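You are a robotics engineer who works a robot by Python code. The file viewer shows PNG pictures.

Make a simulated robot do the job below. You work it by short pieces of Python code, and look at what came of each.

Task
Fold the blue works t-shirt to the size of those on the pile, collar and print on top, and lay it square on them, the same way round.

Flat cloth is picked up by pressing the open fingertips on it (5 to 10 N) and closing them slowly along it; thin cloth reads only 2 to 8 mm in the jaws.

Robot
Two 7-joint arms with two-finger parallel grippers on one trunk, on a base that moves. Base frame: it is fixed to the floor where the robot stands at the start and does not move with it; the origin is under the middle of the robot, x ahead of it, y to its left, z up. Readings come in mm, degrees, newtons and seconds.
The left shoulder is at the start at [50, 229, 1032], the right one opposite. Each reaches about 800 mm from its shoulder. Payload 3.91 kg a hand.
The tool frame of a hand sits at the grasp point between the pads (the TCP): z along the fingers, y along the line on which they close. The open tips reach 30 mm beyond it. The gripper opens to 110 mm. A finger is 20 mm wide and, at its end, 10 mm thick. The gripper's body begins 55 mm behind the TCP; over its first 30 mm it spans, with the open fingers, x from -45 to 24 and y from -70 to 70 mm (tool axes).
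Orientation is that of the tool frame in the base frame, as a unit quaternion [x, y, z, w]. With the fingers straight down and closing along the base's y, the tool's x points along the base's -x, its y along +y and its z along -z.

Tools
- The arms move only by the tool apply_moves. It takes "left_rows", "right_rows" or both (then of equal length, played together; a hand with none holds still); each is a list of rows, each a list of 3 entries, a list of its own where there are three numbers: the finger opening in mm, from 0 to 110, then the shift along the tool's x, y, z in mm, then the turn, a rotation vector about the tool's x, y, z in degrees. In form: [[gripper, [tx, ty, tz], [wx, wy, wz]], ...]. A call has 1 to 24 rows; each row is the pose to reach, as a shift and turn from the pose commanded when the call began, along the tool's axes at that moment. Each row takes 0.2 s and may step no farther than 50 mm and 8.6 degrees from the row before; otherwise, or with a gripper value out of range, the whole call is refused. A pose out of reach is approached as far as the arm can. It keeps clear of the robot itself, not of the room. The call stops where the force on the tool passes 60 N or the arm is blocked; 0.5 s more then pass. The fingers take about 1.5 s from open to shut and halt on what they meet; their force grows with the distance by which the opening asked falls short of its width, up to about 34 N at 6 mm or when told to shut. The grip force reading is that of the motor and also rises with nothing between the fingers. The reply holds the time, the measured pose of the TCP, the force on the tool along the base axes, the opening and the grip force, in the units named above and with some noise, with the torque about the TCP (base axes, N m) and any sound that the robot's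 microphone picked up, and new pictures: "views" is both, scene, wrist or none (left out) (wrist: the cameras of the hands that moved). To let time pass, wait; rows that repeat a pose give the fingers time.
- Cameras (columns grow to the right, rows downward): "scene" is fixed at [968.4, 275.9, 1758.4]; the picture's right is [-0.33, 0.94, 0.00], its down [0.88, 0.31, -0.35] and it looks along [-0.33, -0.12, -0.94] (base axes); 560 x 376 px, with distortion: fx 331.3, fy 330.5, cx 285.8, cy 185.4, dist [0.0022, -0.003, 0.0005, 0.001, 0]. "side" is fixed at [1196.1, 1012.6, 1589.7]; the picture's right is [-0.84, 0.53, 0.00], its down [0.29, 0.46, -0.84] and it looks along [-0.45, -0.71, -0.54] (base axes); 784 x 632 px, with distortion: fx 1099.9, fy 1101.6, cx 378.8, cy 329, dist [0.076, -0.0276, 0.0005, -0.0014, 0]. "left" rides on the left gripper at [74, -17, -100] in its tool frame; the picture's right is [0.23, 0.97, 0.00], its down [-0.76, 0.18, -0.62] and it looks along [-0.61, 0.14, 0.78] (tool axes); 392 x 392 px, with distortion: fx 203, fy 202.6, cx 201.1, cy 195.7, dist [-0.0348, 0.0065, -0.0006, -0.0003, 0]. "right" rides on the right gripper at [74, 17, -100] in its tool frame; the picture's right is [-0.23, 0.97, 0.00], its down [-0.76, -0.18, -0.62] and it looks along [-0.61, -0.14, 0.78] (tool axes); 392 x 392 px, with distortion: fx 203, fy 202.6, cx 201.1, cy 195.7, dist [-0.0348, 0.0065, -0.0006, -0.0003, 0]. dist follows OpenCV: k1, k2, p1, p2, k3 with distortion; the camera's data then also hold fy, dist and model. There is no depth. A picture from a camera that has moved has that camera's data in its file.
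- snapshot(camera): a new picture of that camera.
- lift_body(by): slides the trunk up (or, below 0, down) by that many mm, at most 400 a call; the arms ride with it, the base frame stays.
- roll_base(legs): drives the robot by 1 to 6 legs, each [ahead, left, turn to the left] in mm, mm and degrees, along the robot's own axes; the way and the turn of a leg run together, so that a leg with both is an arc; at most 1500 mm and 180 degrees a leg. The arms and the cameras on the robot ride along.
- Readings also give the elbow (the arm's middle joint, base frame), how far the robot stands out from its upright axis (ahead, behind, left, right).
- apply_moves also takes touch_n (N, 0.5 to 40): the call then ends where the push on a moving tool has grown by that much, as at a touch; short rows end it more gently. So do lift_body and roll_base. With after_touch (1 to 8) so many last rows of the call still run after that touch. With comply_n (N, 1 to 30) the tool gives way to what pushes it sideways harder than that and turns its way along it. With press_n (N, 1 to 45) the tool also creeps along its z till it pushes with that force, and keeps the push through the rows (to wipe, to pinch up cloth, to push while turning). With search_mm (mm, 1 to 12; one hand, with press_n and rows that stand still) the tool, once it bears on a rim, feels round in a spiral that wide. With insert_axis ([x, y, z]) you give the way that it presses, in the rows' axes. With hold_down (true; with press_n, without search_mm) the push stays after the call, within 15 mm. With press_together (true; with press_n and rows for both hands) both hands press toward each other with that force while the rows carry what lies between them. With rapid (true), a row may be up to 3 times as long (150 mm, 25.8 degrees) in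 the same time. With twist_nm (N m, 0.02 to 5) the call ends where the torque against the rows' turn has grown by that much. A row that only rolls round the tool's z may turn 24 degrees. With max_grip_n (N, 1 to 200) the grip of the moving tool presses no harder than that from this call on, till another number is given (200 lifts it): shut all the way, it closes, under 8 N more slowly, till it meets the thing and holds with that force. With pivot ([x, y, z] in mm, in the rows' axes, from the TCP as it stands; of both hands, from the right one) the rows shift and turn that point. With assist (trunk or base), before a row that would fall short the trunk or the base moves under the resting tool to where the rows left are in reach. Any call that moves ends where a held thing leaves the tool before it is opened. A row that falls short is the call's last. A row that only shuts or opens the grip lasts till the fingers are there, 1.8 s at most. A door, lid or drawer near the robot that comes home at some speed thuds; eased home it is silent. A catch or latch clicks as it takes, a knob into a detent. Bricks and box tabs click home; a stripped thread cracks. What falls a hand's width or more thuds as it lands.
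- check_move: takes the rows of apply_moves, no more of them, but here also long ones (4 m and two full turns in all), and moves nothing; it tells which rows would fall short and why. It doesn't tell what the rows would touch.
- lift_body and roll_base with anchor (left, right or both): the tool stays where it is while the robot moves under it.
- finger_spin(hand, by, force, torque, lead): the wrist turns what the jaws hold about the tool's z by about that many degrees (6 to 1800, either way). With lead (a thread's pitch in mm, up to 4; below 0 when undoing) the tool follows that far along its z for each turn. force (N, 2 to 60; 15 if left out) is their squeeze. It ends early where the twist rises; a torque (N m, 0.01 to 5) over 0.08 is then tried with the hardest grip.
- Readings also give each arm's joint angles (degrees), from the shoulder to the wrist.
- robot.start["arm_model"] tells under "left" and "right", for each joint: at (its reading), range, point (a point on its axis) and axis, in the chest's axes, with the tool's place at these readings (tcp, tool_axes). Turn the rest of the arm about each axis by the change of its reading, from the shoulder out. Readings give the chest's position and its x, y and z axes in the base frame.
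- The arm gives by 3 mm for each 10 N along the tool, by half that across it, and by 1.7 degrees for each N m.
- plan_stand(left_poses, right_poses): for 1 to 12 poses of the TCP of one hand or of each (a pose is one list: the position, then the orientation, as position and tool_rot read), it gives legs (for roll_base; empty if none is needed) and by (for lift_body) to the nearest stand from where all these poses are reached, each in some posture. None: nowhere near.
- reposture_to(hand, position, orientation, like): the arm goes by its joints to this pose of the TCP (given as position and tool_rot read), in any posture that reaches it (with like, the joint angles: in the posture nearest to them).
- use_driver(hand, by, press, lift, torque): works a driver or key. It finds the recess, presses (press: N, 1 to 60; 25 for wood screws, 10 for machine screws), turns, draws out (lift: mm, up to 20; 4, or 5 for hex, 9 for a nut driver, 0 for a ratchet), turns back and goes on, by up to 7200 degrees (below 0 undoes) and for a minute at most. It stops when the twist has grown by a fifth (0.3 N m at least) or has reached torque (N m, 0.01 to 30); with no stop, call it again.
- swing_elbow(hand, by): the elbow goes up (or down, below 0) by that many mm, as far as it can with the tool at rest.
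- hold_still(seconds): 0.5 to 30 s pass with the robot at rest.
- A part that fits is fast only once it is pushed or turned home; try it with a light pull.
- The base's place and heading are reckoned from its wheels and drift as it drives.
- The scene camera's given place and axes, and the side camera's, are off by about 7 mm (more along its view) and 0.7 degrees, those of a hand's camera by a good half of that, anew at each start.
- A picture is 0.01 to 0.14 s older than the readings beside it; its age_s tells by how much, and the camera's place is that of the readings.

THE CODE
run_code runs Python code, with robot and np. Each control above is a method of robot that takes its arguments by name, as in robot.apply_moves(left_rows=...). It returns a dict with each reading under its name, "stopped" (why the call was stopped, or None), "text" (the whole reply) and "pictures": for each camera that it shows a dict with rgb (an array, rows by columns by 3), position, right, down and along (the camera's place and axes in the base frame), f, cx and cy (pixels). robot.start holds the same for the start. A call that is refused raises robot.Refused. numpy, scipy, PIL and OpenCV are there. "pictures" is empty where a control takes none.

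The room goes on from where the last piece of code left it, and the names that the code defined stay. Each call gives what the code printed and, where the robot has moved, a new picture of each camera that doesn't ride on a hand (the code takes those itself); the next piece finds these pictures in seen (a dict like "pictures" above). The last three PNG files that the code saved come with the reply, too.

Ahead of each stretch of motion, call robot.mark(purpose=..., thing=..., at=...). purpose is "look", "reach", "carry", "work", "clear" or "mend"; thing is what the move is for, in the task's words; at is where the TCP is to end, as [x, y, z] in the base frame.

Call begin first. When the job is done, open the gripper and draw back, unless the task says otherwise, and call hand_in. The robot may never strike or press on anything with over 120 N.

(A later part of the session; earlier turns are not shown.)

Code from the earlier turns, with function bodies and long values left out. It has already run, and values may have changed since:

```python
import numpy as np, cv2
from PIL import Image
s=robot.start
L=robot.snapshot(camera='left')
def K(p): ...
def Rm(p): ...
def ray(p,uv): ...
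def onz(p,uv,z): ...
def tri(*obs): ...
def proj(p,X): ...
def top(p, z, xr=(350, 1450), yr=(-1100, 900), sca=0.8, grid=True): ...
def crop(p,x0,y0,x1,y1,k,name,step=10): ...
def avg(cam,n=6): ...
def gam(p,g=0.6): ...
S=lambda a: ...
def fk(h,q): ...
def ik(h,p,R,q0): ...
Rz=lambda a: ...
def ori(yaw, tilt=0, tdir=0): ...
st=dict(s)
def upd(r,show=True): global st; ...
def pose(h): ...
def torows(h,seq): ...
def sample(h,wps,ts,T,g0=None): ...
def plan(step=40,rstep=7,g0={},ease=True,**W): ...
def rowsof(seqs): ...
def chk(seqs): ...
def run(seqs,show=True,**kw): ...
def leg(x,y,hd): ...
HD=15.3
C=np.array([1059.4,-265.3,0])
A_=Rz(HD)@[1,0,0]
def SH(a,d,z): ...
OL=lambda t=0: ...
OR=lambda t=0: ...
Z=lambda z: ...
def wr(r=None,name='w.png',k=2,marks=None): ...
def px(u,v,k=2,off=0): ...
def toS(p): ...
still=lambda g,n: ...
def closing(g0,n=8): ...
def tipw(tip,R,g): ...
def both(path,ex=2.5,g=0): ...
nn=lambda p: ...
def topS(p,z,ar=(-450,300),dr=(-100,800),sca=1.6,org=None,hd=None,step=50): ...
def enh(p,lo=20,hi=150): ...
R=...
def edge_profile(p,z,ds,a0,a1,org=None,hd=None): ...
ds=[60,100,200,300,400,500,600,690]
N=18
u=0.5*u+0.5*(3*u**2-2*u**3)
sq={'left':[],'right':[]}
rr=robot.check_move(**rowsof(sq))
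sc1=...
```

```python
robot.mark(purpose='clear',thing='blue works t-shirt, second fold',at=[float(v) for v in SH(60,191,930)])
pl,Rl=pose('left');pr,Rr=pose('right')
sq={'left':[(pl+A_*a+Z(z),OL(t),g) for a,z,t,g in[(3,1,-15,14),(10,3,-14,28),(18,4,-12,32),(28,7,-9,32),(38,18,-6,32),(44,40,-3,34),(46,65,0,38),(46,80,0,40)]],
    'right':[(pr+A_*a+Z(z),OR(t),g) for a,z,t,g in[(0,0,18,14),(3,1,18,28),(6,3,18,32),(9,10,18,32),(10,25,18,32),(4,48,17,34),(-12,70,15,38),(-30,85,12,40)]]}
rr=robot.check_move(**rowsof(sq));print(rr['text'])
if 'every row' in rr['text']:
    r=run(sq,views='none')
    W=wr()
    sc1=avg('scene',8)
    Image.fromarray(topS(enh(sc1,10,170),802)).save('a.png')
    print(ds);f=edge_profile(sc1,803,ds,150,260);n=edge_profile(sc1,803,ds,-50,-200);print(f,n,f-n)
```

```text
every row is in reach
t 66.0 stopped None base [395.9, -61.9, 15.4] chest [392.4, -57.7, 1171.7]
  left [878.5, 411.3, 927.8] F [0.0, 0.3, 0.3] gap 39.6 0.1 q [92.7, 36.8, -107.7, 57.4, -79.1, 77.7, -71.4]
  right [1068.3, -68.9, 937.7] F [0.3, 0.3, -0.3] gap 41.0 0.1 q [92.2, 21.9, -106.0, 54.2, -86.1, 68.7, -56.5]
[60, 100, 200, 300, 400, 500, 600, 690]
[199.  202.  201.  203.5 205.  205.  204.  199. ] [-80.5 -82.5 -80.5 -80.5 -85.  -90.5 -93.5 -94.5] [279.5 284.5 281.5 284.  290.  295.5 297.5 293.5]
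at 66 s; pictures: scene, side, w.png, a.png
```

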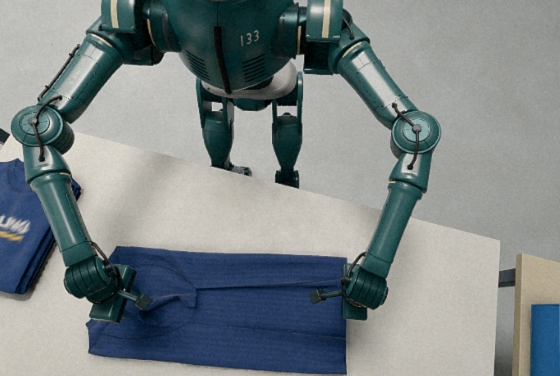

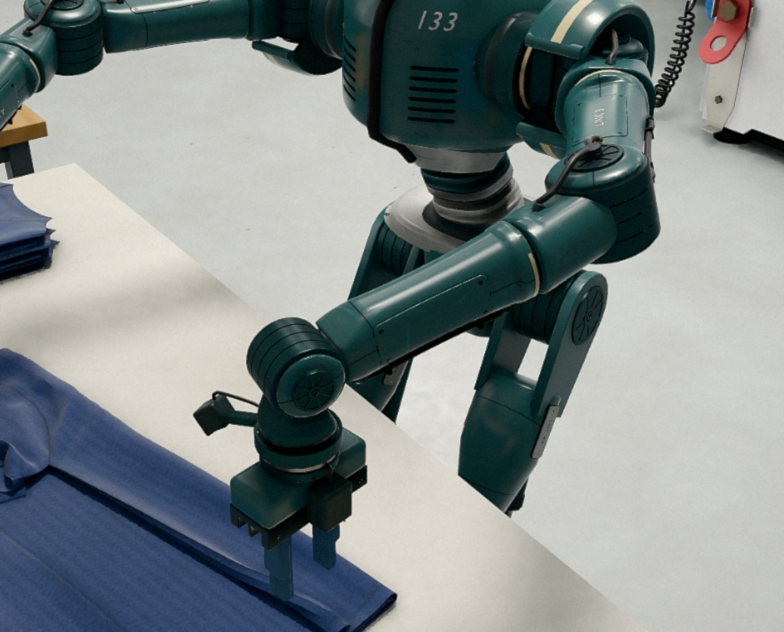

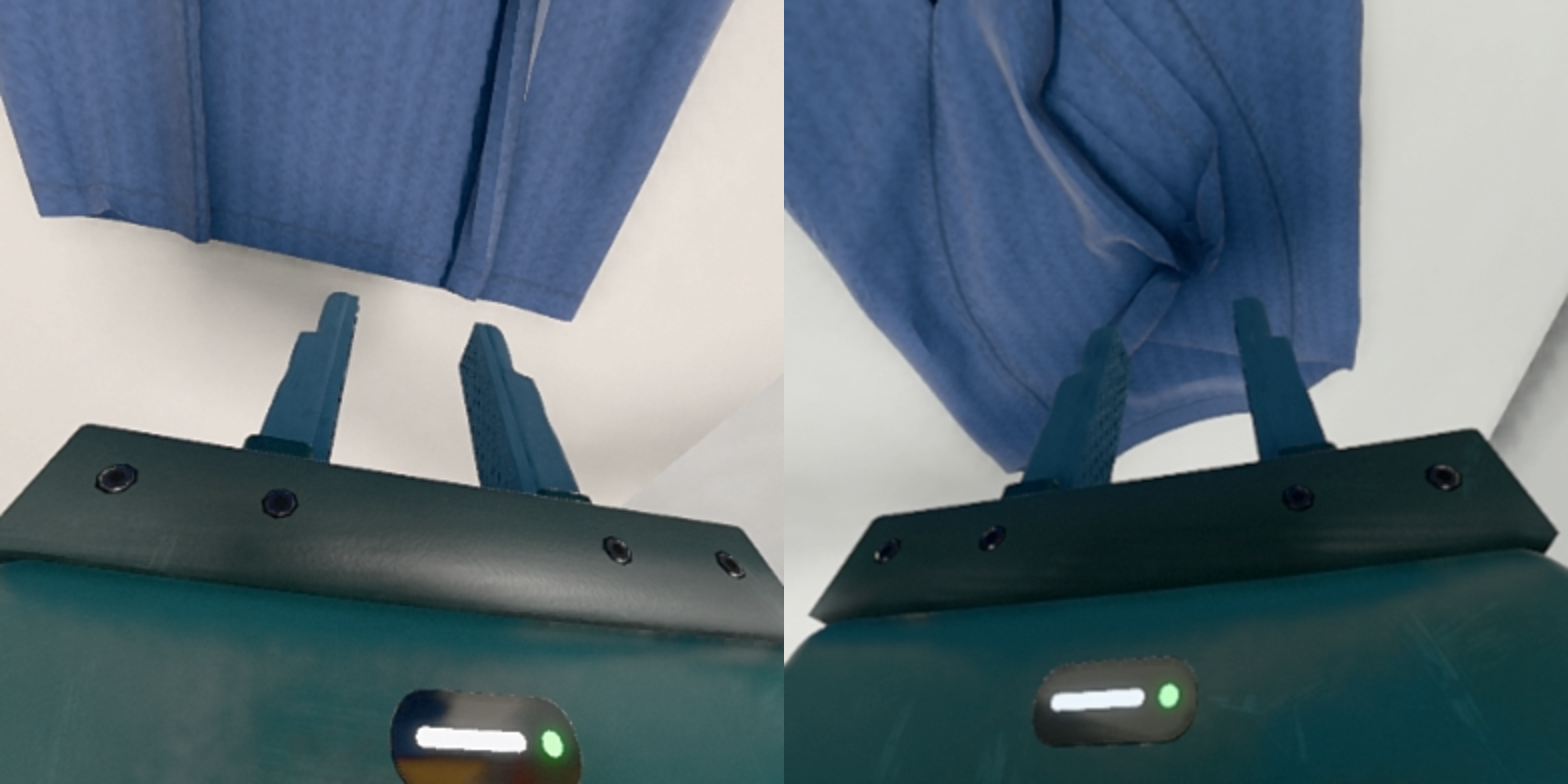

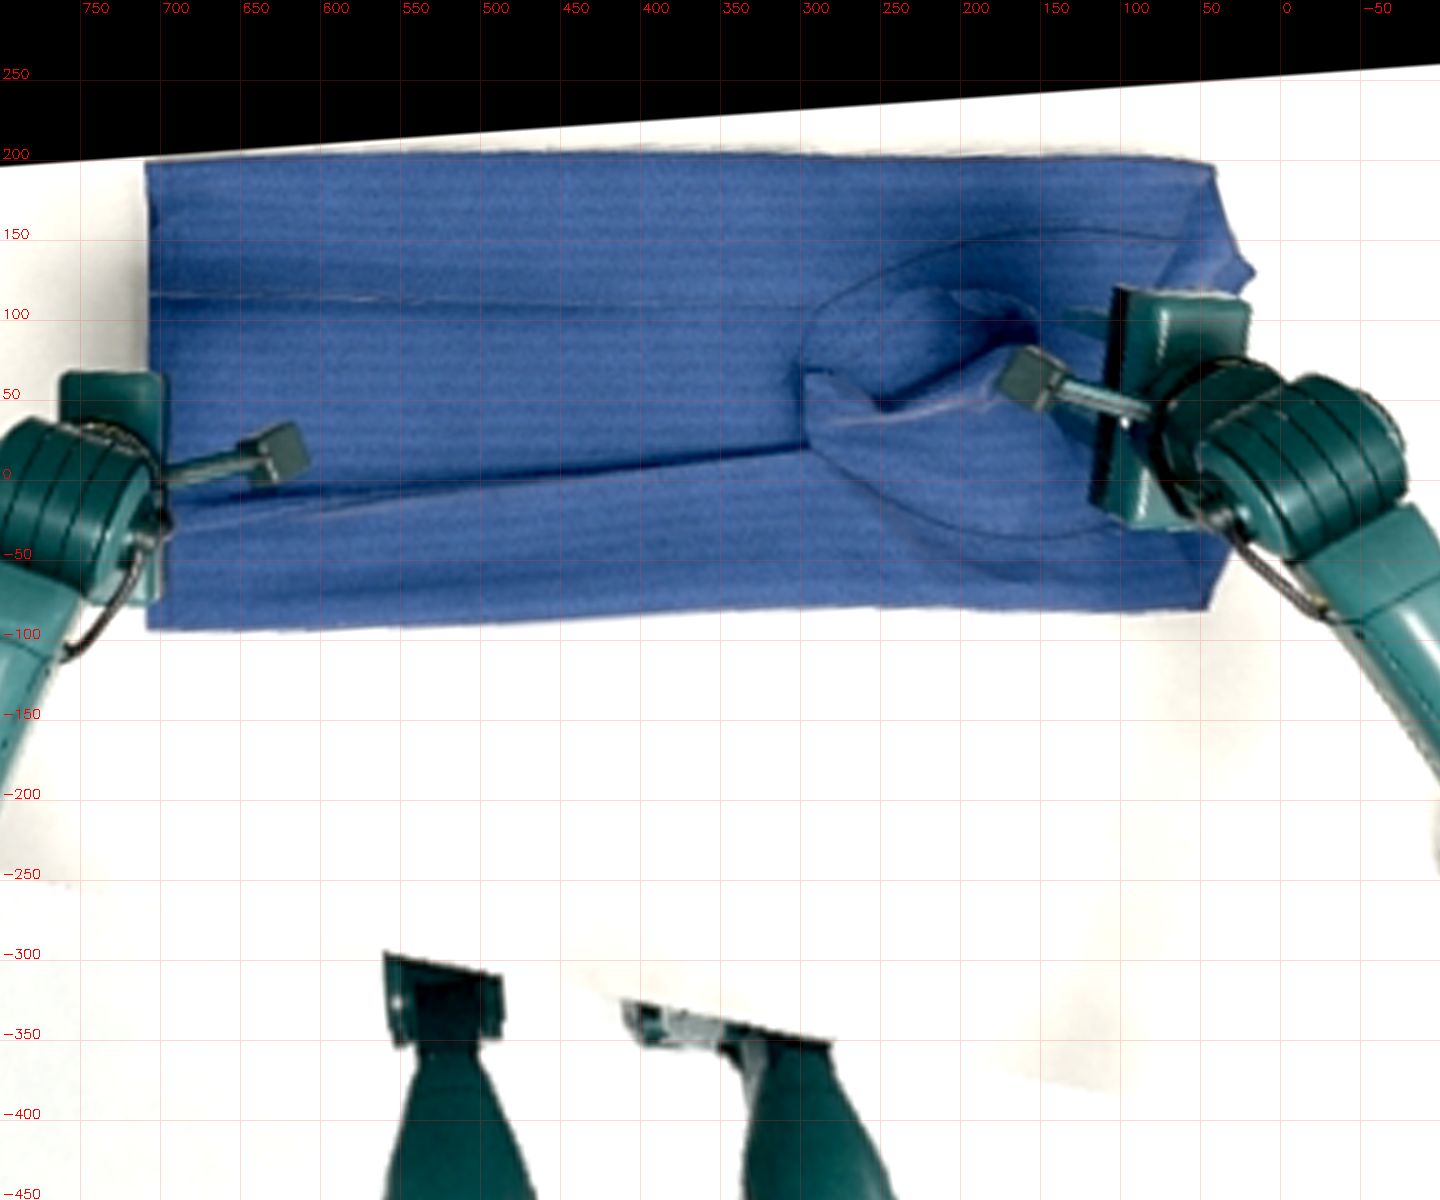

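```python
sd1=avg('side')
ch=np.array(st['chest position']);Rc=np.array(st['chest axes']).T
def on_lat(p,uv,y):
    o,d=ray(p,uv);o=Rc.T@(o-[ch[0],ch[1],0]);d=Rc.T@d;return o+d*(y-o[1])/d[1]
for n_,uv in[('hip disc',(588,312)),('plate front',(540,345)),('plate low',(522,410)),('badge',(547,430))]:
    print(n_,on_lat(sd1,uv,200),on_lat(sd1,uv,220))
print('thigh front',on_lat(sd1,(480,390),148),on_lat(sd1,(462,460),148))
# table legs from the first hand pictures
l0=L['pictures']['left'];r0=R['pictures']['right'] if isinstance(R,dict) else s['pictures']['right']
r0=s['pictures']['right'];l0=s['pictures']['left']
print('feet right end',onz(r0,px(1012,281,2,784),0),onz(r0,px(960,297,2,784),0),'left end',onz(l0,px(533,259),0),onz(l0,px(575,274),0),onz(r0,px(1520,133,2,784),0),onz(l0,px(22,182),0))
def local(stand,p,Rw,zc=1172):
    b=SH(stand[0],stand[1],zc);Rb=Rz(HD+stand[2]);return Rb.T@(p-b),Rb.T@Rw
def test(stand,lw,rw,q0=None):
    out=[];pts={}
    for h,w in(('left',lw),('right',rw)):
        p,Rl_=local(stand,w[0],w[1]);q,e=ik(h,p,Rl_,np.array([80,30,-100,50,-85,60,-100.]));pts[h]=fk(h,q);out.append((q.round(),round(e,1)))
    def seg(h):
        tcp,_,P=pts[h];return np.vstack([np.linspace(P[1],P[3],12),np.linspace(P[3],P[5],12),np.linspace(P[5],tcp,8)])
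    dmin=np.min(np.linalg.norm(seg('left')[:,None]-seg('right')[None],axis=2))
    print(stand,out,'gap',round(dmin))
HL=lambda t=0,td=0:ori(HD,t,HD+td);HR=lambda t=0,td=0:ori(HD-180,t,HD+td)
A0=(-545,735,-38);B0=(-575,260,-38)
test(A0,tipw(SH(164,700,805),HL(0),0),tipw(SH(-73,700,805),HR(8),0))
test(A0,tipw(SH(179,590,990),HL(15),0),tipw(SH(-58,590,990),HR(8),0))
test(B0,tipw(SH(164,75,825),HL(24),0),tipw(SH(-73,75,825),HR(8),0))
test((-555,400,-38),tipw(SH(164,365,810),HL(0),0),tipw(SH(-73,365,810),HR(8),0))
```

```text
hip disc [-26.4 200.  829.6] [  9.1 220.  854.4]
plate front [ 81.8 200.  831.4] [113.7 220.  856.1]
plate low [109.6 200.  746.3] [140.6 220.  773.8]
badge [ 44.6 200.  676.6] [ 77.7 220.  706.3]
thigh front [130.5 148.  763.4] [161.1 148.  667.5]
feet right end [ 713.9 -717.3    0. ] [ 725.2 -908.4    0. ] left end [617.6 757.6   0. ] [629.6 904.5   0. ] [626.9 738.8   0. ] [ 741.  -698.4    0. ]
(-545, 735, -38) [(array([  78.,   40., -100.,   45.,  -84.,   72., -137.]), np.float64(0.0)), (array([  65.,  -21.,  -90.,   61., -121.,   77.,   45.]), np.float64(42.4))] gap 228
(-545, 735, -38) [(array([  98.,   31., -103.,   50.,  -92.,   80., -123.]), np.float64(0.0)), (array([ 98., -19., -94.,  53., -85.,  82.,  34.]), np.float64(0.0))] gap 166
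(-575, 260, -38) [(array([  81.,   19., -107.,   34., -101.,   59., -117.]), np.float64(0.0)), (array([  76.,  -20.,  -95.,   39., -102.,   72.,   24.]), np.float64(0.0))] gap 136
(-555, 400, -38) [(array([  78.,   38.,  -99.,   40.,  -84.,   73., -140.]), np.float64(0.0)), (array([  66.,  -21.,  -90.,   60., -120.,   76.,   45.]), np.float64(48.5))] gap 223
at 66 s; pictures: none, as the robot has not moved
```

```python
def test(stand,lw,rw):
    out=[];pts={}
    for h,w in(('left',lw),('right',rw)):
        p,Rl_=local(stand,w[0],w[1]);best=None
        for q0 in([80,30,-100,50,-85,60,-130.],[80,0,-100,60,-90,70,20.],[95,0,-130,60,-60,70,20.],[60,0,-70,60,-120,70,20.]):
            q,e=ik(h,p,Rl_,np.array(q0))
            if best is None or e<best[1]-.5:best=(q,e)
        q,e=best;pts[h]=fk(h,q);out.append((q.round(),round(float(e),1)))
    def seg(h):
        tcp,_,P=pts[h];return np.vstack([np.linspace(P[1],P[3],12),np.linspace(P[3],P[5],12),np.linspace(P[5],tcp,8)])
    dmin=np.min(np.linalg.norm(seg('left')[:,None]-seg('right')[None],axis=2))
    print(stand,out,'gap',round(dmin))
for A0,B0 in[((-535,715,-25),(-570,235,-25)),((-525,725,-22),(-565,245,-22))]:
    test(A0,tipw(SH(164,700,805),HL(3),0),tipw(SH(-73,700,805),HR(10),0))
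    test(A0,tipw(SH(181,615,975),HL(15),0),tipw(SH(-56,615,975),HR(10),0))
    test(B0,tipw(SH(164,90,825),HL(26,-15),0),tipw(SH(-73,90,825),HR(8),0))
test((-545,390,-22),tipw(SH(164,385,810),HL(6),0),tipw(SH(-73,385,810),HR(12),0))
W=wr()
print('hem far corner',toS(onz(W['left'],px(41,215),803)),'near corner',toS(onz(W['left'],px(571,321),803)),'flap edges',toS(onz(W['left'],px(208,240),805)),toS(onz(W['left'],px(450,290),805)))
print('shoulder far',toS(onz(W['right'],px(1354,369,2,784),803)),'near',toS(onz(W['right'],px(1008,472,2,784),803)))
```

```text
(-535, 715, -25) [(array([  78.,   19., -100.,   30.,  -86.,   71., -144.]), 0.0), (array([  68.,  -16.,  -92.,   62., -119.,   78.,   56.]), 0.0)] gap 153
(-535, 715, -25) [(array([  95.,   14., -102.,   37.,  -90.,   78., -131.]), 0.0), (array([ 101.,   -4., -101.,   75.,  -84.,   76.,   53.]), 0.0)] gap 150
(-570, 235, -25) [(array([  79.,    6., -104.,   25.,  -97.,   51., -128.]), 0.0), (array([  78.,   -2.,  -97.,   63., -104.,   73.,   43.]), 0.0)] gap 133
(-525, 725, -22) [(array([  78.,   11.,  -99.,   23.,  -86.,   72., -146.]), 0.0), (array([  67.,   -9.,  -91.,   71., -121.,   80.,   60.]), 0.0)] gap 146
(-525, 725, -22) [(array([  94.,    6., -101.,   30.,  -89.,   78., -133.]), 0.0), (array([ 104.,    2., -105.,   82.,  -82.,   73.,   56.]), 0.0)] gap 144
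(-565, 245, -22) [(array([  76.,   -7.,  -99.,    8.,  -96.,   51., -138.]), 5.2), (array([  82.,    4., -103.,   70.,  -99.,   69.,   47.]), 0.0)] gap 117
(-545, 390, -22) [(array([  78.,   13., -100.,   23.,  -87.,   70., -147.]), 0.0), (array([  68.,  -14.,  -91.,   64., -121.,   78.,   59.]), 0.0)] gap 137
hem far corner [197.7 726.7 803. ] near corner [-109.   722.7  803. ] flap edges [108.7 720.5 805. ] [-28.5 719.3 805. ]
shoulder far [194.7  49.3 803. ] near [-85.1  58.7 803. ]
at 66 s; pictures: w.png
```

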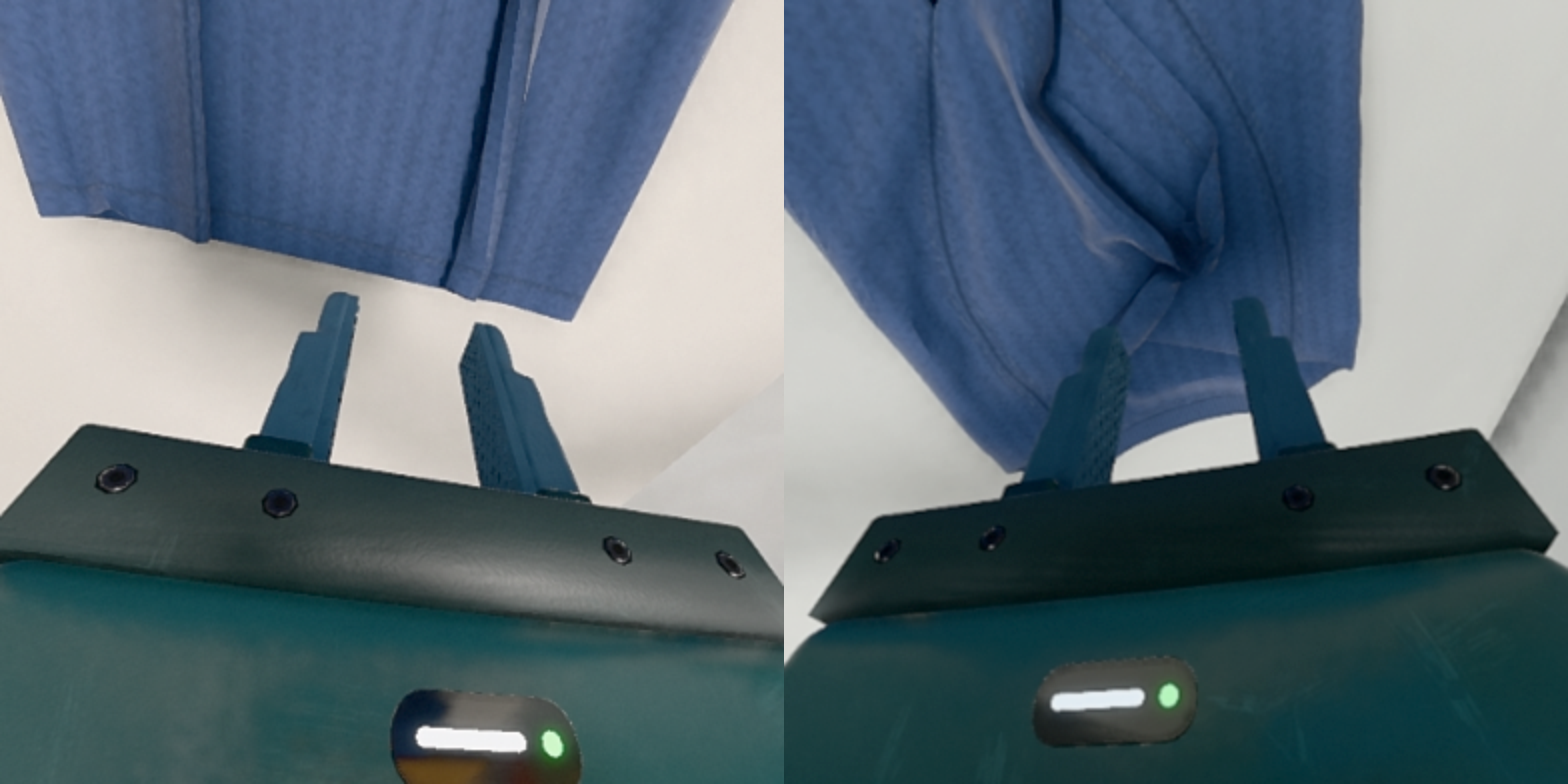

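```python
robot.mark(purpose='reach',thing='blue works t-shirt, both hem corners',at=[float(v) for v in SH(160,698,835)])
b=SH(-537,715,0);print(leg(b[0],b[1],HD-26))
r=upd(robot.roll_base(legs=[leg(b[0],b[1],HD-26)]))
print(toS(np.array(st['chest position'])),toS(pose('left')[0]),toS(pose('right')[0]))
lw=tipw(SH(160,698,860),HL(4),40);rw=tipw(SH(-72,698,860),HR(10),40)
sq=plan(step=42,left=[lw],right=[rw]);chk(sq)
sq2=plan(step=42,left=[lw,tipw(SH(160,698,802),HL(4),40)],right=[rw,tipw(SH(-72,698,802),HR(10),40)]);chk(sq2)
sc1=avg('scene',8)
Image.fromarray(topS(enh(sc1,10,170),802)).save('a.png')
crop(gam(avg('side')),0,330,200,560,5,'b.png')
```

```text
[-29.224112766590544, 349.04782403848236, -26.1]
t 69.8 stopped None base [351.3, 284.5, -11.0] chest [351.3, 287.7, 1171.5]
  left [996.7, 487.5, 928.2] F [-0.1, 0.0, 0.4] gap 39.6 0.1 q [92.7, 36.5, -107.6, 57.0, -79.1, 77.8, -71.6]
  right [950.0, -26.0, 937.6] F [-0.1, -0.1, -0.3] gap 41.0 0.0 q [92.1, 21.9, -106.0, 54.1, -86.1, 68.7, -56.5]
[-537.1  720.2 1171.5] [138.2 742.7 928.2] [-42.4 259.7 937.6]
12 rows: every row is in reach
20 rows: every row is in reach
at 70 s; pictures: scene, side, a.png, b.png
```

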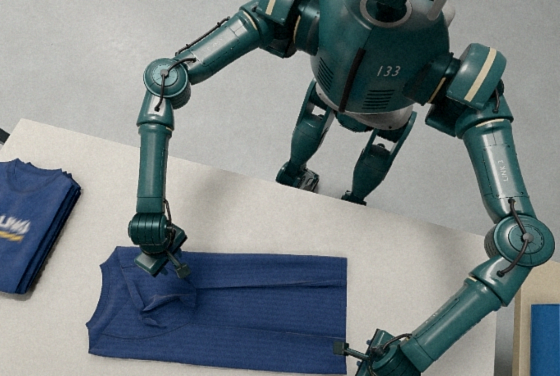

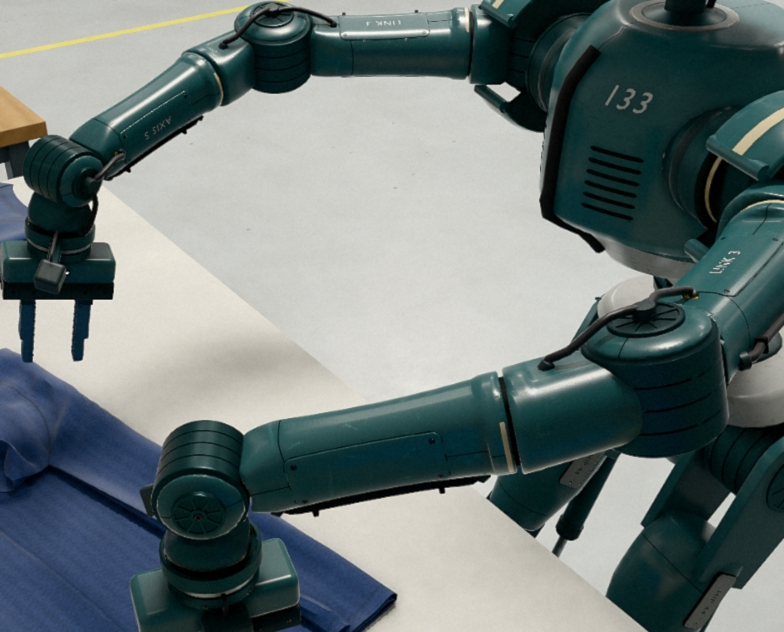

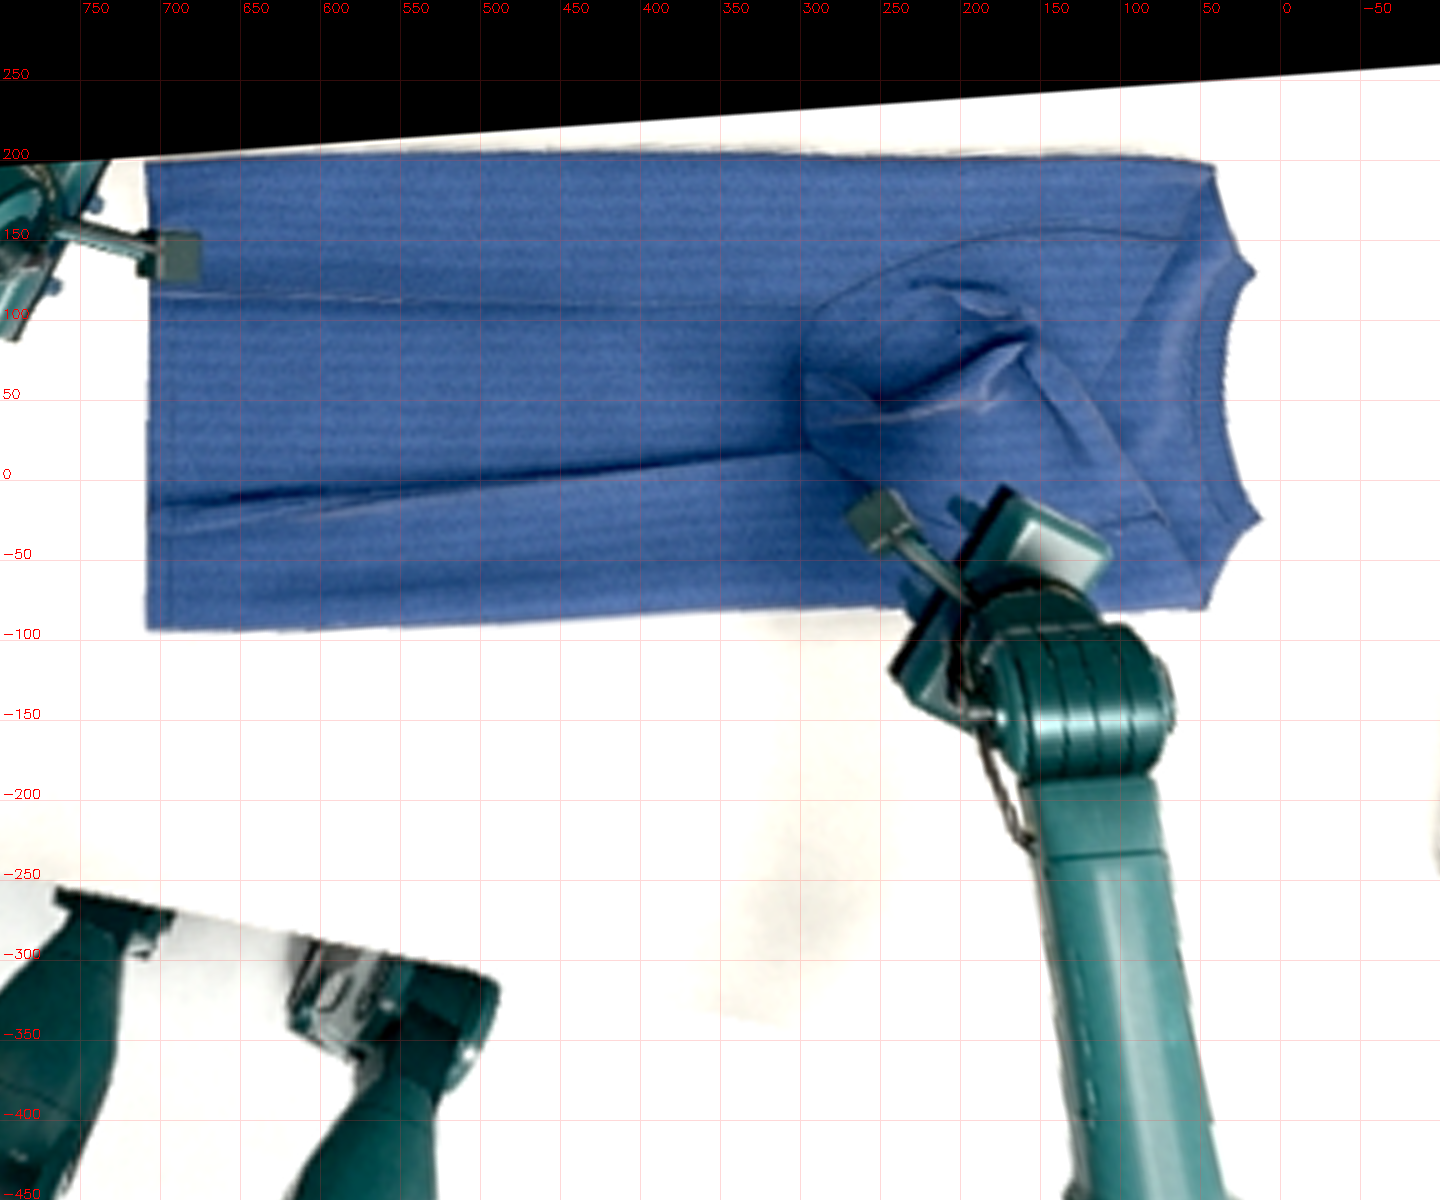

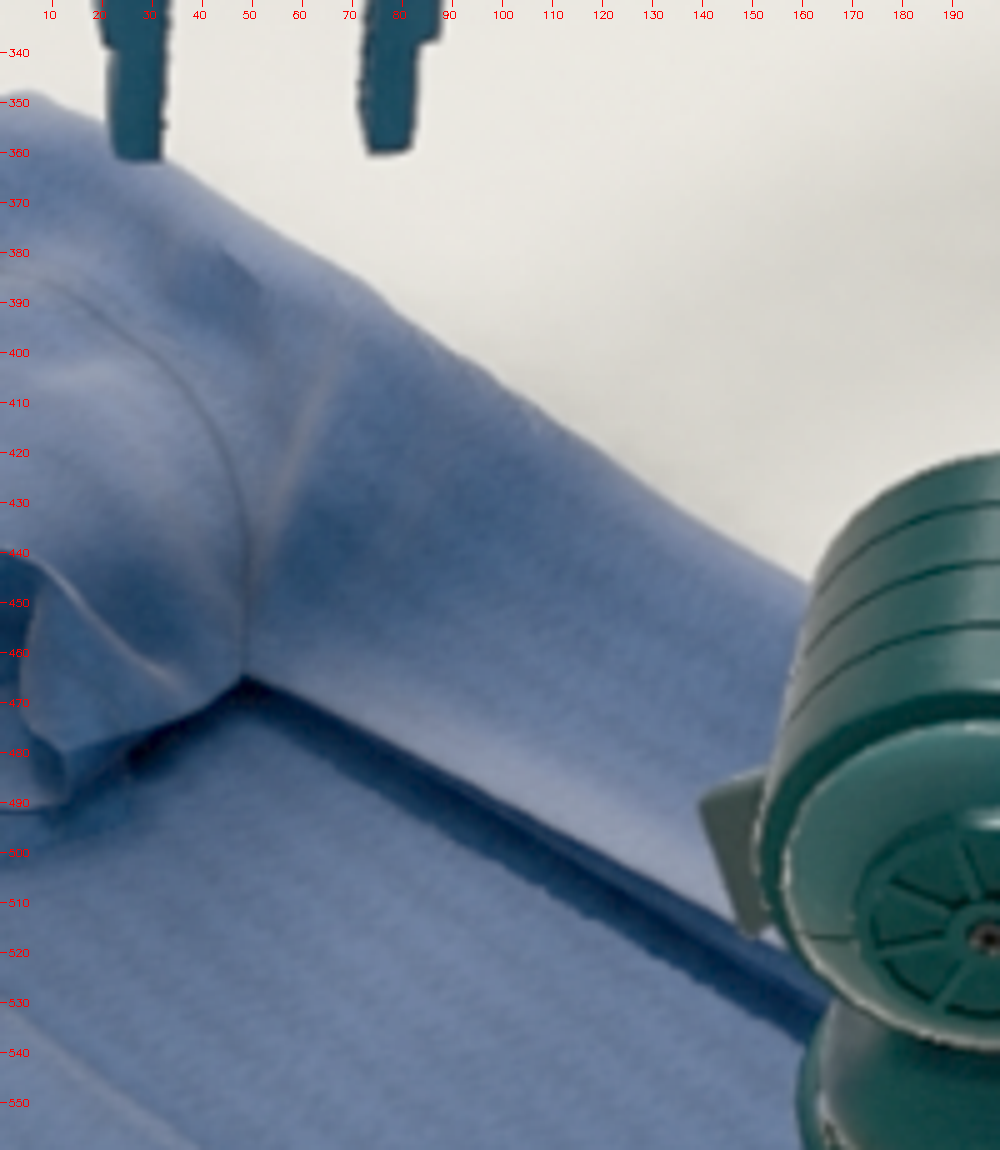

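```python
sd1=avg('side')
uv=proj(sc1,SH(42,245,802))[0];x,e=tri((sc1,uv),(sd1,(7,441)));print('crease',toS(x),e)
r=run(sq,views='none')
print(toS(pose('left')[0]),toS(pose('right')[0]))
W=wr()
```

```text
crease [ 40.8 255.5 831.8] [np.float64(1.9539052702618982), np.float64(1.9539052702617563)]
t 72.6 stopped None base [351.3, 284.7, -11.0] chest [351.5, 288.2, 1169.7]
  left [1028.0, 449.8, 889.7] F [0.0, 0.0, 0.3] gap 39.6 0.1 q [86.3, 26.4, -104.6, 43.9, -83.1, 73.6, -135.9]
  right [800.3, 387.6, 890.1] F [0.3, 0.2, -0.3] gap 41.0 0.1 q [88.3, -17.9, -106.7, 66.1, -93.7, 69.3, 59.7]
[158.4 698.  889.7] [-77.6 698.1 890.1]
at 73 s; pictures: scene, side, w.png
```

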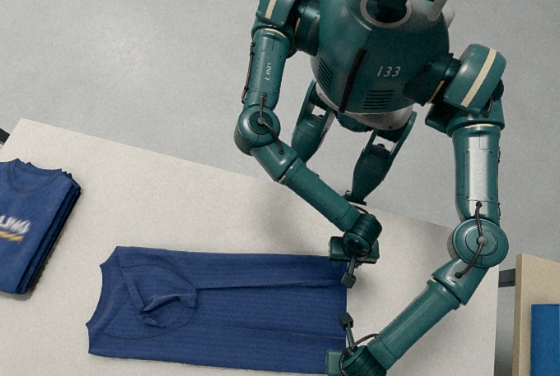

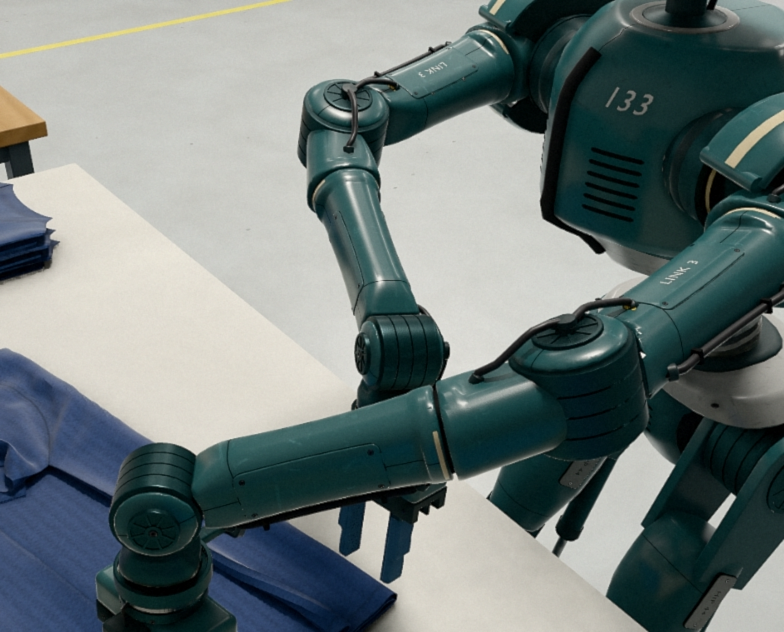

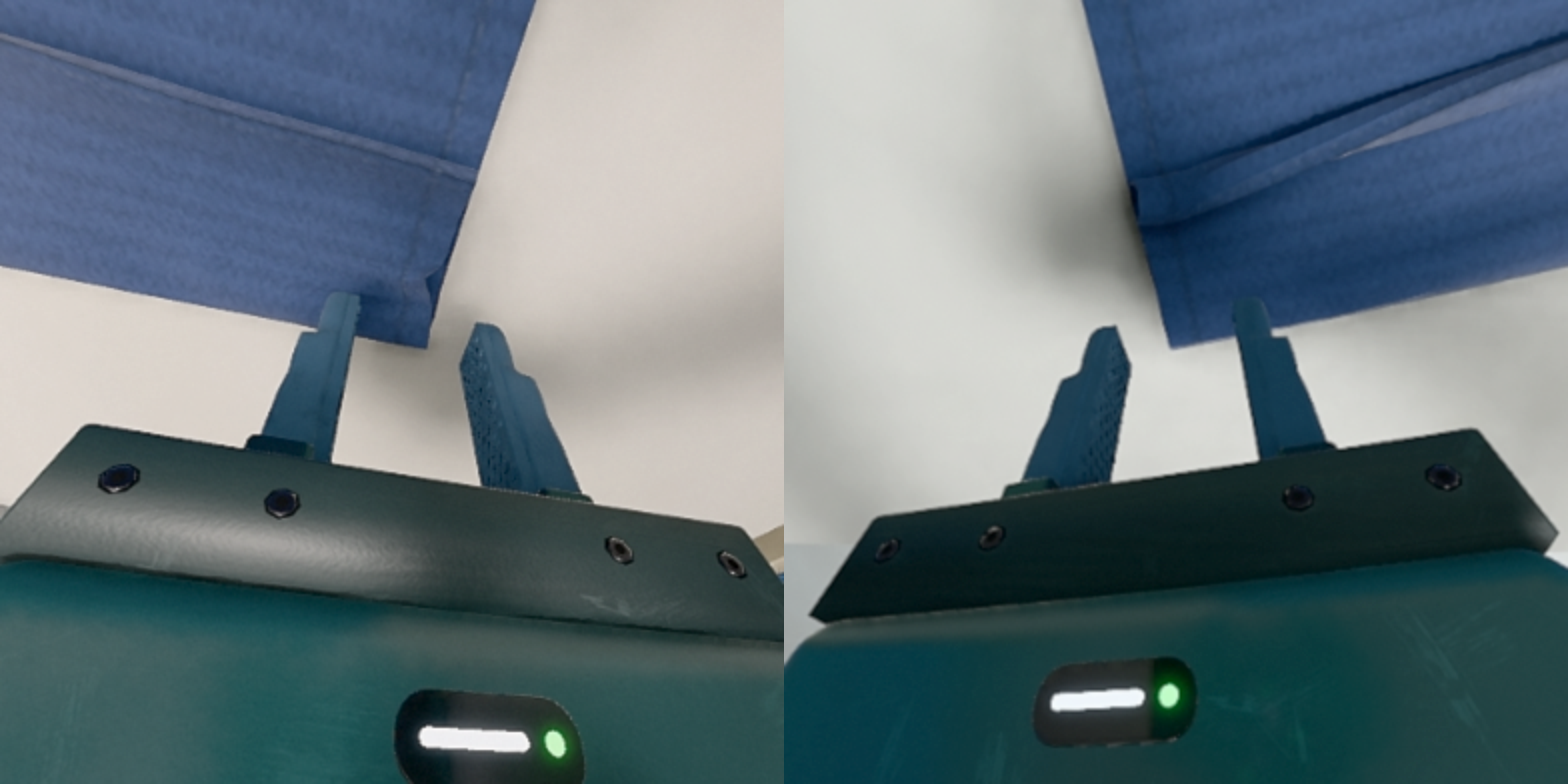

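```python
for z in(802,808):
    print('L corner',toS(onz(W['left'],px(427,348),z)),'flap edge',toS(onz(W['left'],px(477,182),z)),'hem',toS(onz(W['left'],px(536,0),z)),'side',toS(onz(W['left'],px(0,268),z)))
    print('R corner',toS(onz(W['right'],px(1170,349,2,784),z)),'flap edge',toS(onz(W['right'],px(1130,186,2,784),z)),'hem',toS(onz(W['right'],px(1083,0,2,784),z)),'side',toS(onz(W['right'],px(1567,268,2,784),z)))
```

```text
L corner [205.7 721.7 802. ] flap edge [118.6 719.2 802. ] hem [ 61.  718.9 802. ] side [208.8 502.9 802. ]
R corner [-101.  715.  802.] flap edge [-21.3 713.5 802. ] hem [ 43.8 712.8 802. ] side [-99.3 519.8 802. ]
L corner [201.5 720.4 808. ] flap edge [117.3 717.9 808. ] hem [ 61.6 717.6 808. ] side [204.5 508.7 808. ]
R corner [-98.6 714.  808. ] flap edge [-21.3 712.5 808. ] hem [ 41.8 711.8 808. ] side [-97.  524.7 808. ]
at 73 s; pictures: none, as the robot has not moved
```

```python
r=run(plan(step=20,left=[tipw(SH(164,694,815),HL(4),42)],right=[tipw(SH(-66,688,815),HR(9),42)]),views='none',show=False)
r=upd(robot.apply_moves(left_rows=still(42,7),right_rows=still(42,7),press_n=8,views='none'))
if all(5<st[h+'_ft_force'][2]<12 for h in('left','right')):
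    r=upd(robot.apply_moves(left_rows=closing(42,5),right_rows=closing(42,5),press_n=8,views='none'))
print(toS(pose('left')[0]),toS(pose('right')[0]))
W=wr()
```

```text
t 75.8 stopped None base [351.3, 284.8, -11.0] chest [349.9, 288.0, 1170.0]
  left [1034.0, 447.7, 834.8] F [-1.0, 1.7, 8.4] gap 41.6 0.0 q [79.3, 20.3, -103.6, 31.4, -82.6, 69.0, -142.0]
  right [811.1, 380.1, 836.2] F [-1.1, -1.4, 7.9] gap 41.0 0.1 q [81.5, -19.3, -110.5, 58.6, -95.7, 65.2, 55.8]
t 83.4 stopped None base [351.3, 284.7, -11.0] chest [350.0, 288.0, 1170.0]
  left [1033.9, 446.6, 835.4] F [0.1, -0.9, 7.6] gap 7.4 9.3 q [79.4, 20.1, -103.6, 31.2, -82.7, 69.2, -142.0]
  right [811.2, 380.7, 836.5] F [-0.1, 0.7, 9.0] gap 7.7 11.7 q [81.5, -19.1, -110.4, 58.8, -95.8, 64.9, 55.6]
[163.3 693.4 835.4] [-68.9 688.6 836.5]
at 83 s; pictures: scene, side, w.png
```

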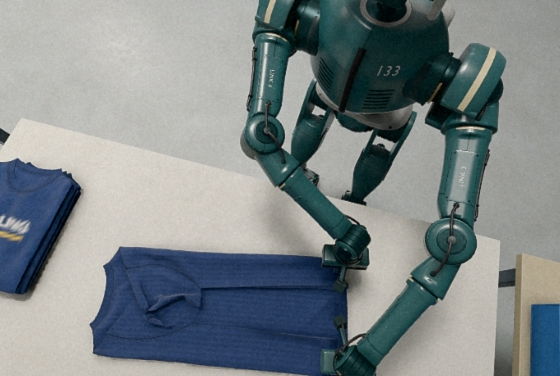

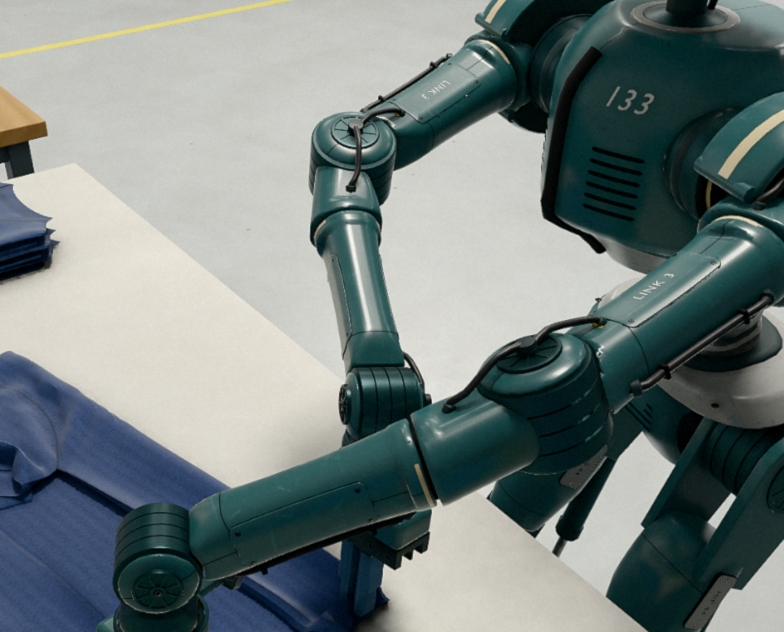

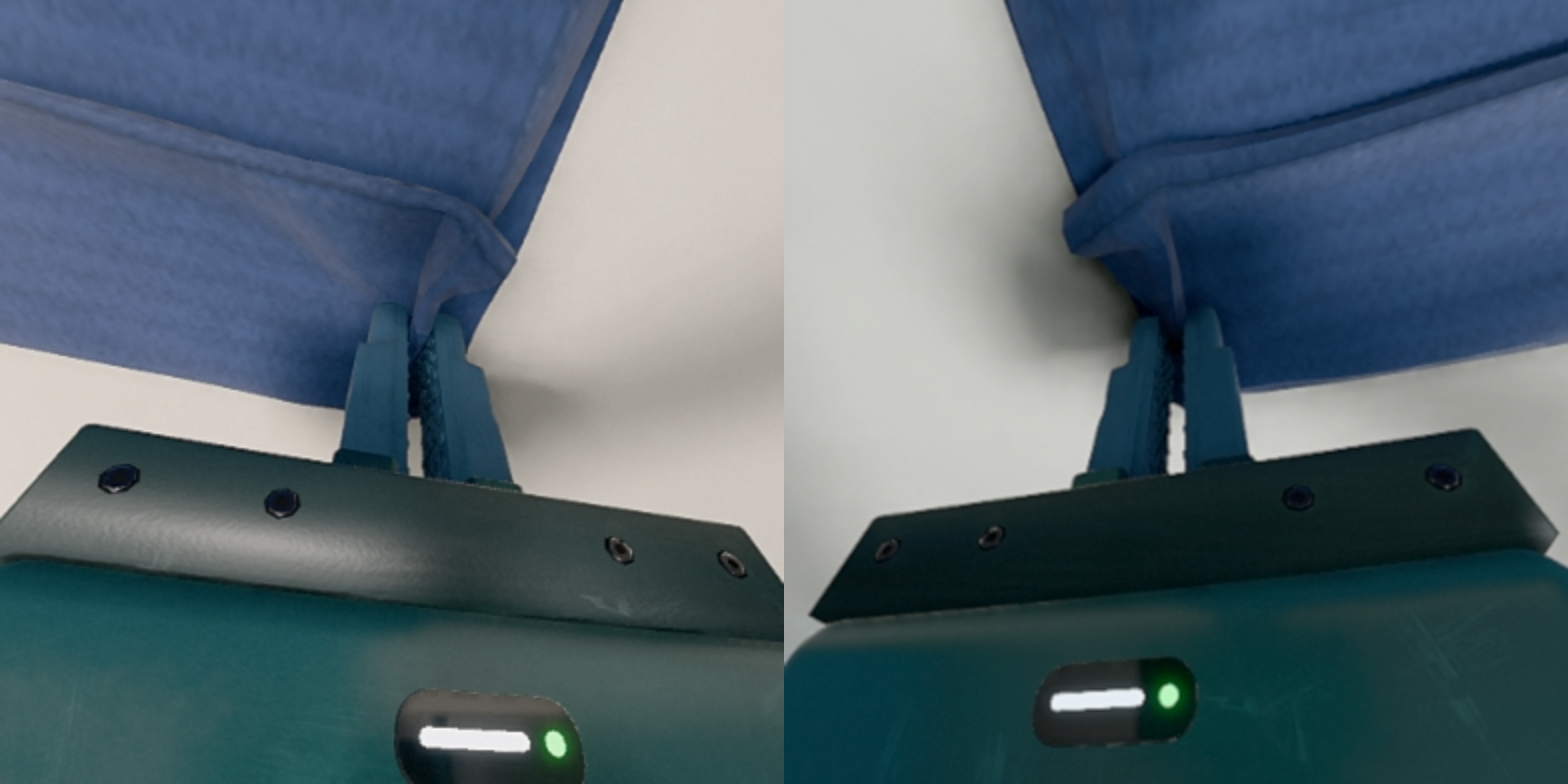

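```python
robot.mark(purpose='work',thing='blue works t-shirt: fold the hem up to the shoulders',at=[float(v) for v in SH(164,90,855)])
def tip(h): p,R_=pose(h);return p+30*R_[:,2]
tl,tr=toS(tip('left')),toS(tip('right'));print(tl,tr)
r=upd(robot.apply_moves(left_rows=still(0,3),right_rows=still(0,3),views='none'))
def hem(da,dd,z,t1,t2,td=0): return tipw(SH(tl[0]+da,tl[1]+dd,z),HL(t1,td),0),tipw(SH(tr[0]+da,tr[1]+dd,z),HR(t2),0)
w1=hem(0,-8,850,6,9);w2=hem(6,-45,925,11,9);w3=hem(14,-90,982,15,9)
sq=plan(step=25,left=[w1[0],w2[0],w3[0]],right=[w1[1],w2[1],w3[1]])
rr=robot.check_move(**rowsof(sq));print(rr['text'])
if 'every row' in rr['text']:
    r=run(sq,views='none')
    W=wr()
    sc1=avg('scene',8)
    Image.fromarray(topS(enh(sc1,10,170),802)).save('a.png')
```

```text
[165.4 693.2 805.5] [-63.9 688.8 806.9]
t 84.1 stopped None base [351.3, 284.7, -11.0] chest [350.0, 288.0, 1170.0]
  left [1033.9, 446.5, 835.4] F [-0.1, -0.7, 8.0] gap 7.4 9.8 q [79.4, 20.1, -103.6, 31.3, -82.7, 69.2, -142.0]
  right [811.2, 380.7, 836.5] F [0.1, 0.6, 9.0] gap 7.7 11.9 q [81.5, -19.1, -110.4, 58.8, -95.8, 64.9, 55.6]
every row is in reach
t 86.6 stopped None base [351.3, 284.8, -11.0] chest [351.7, 288.5, 1170.0]
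  left [1065.8, 361.8, 1005.4] F [-0.1, 0.3, 0.0] gap 6.5 6.3 q [95.8, 12.7, -103.6, 34.8, -88.1, 77.8, -131.0]
  right [850.3, 299.3, 1007.7] F [0.3, 0.0, -0.3] gap 6.3 6.8 q [99.2, -4.7, -98.0, 69.4, -85.2, 79.7, 47.2]
at 87 s; pictures: scene, side, w.png, a.png
```

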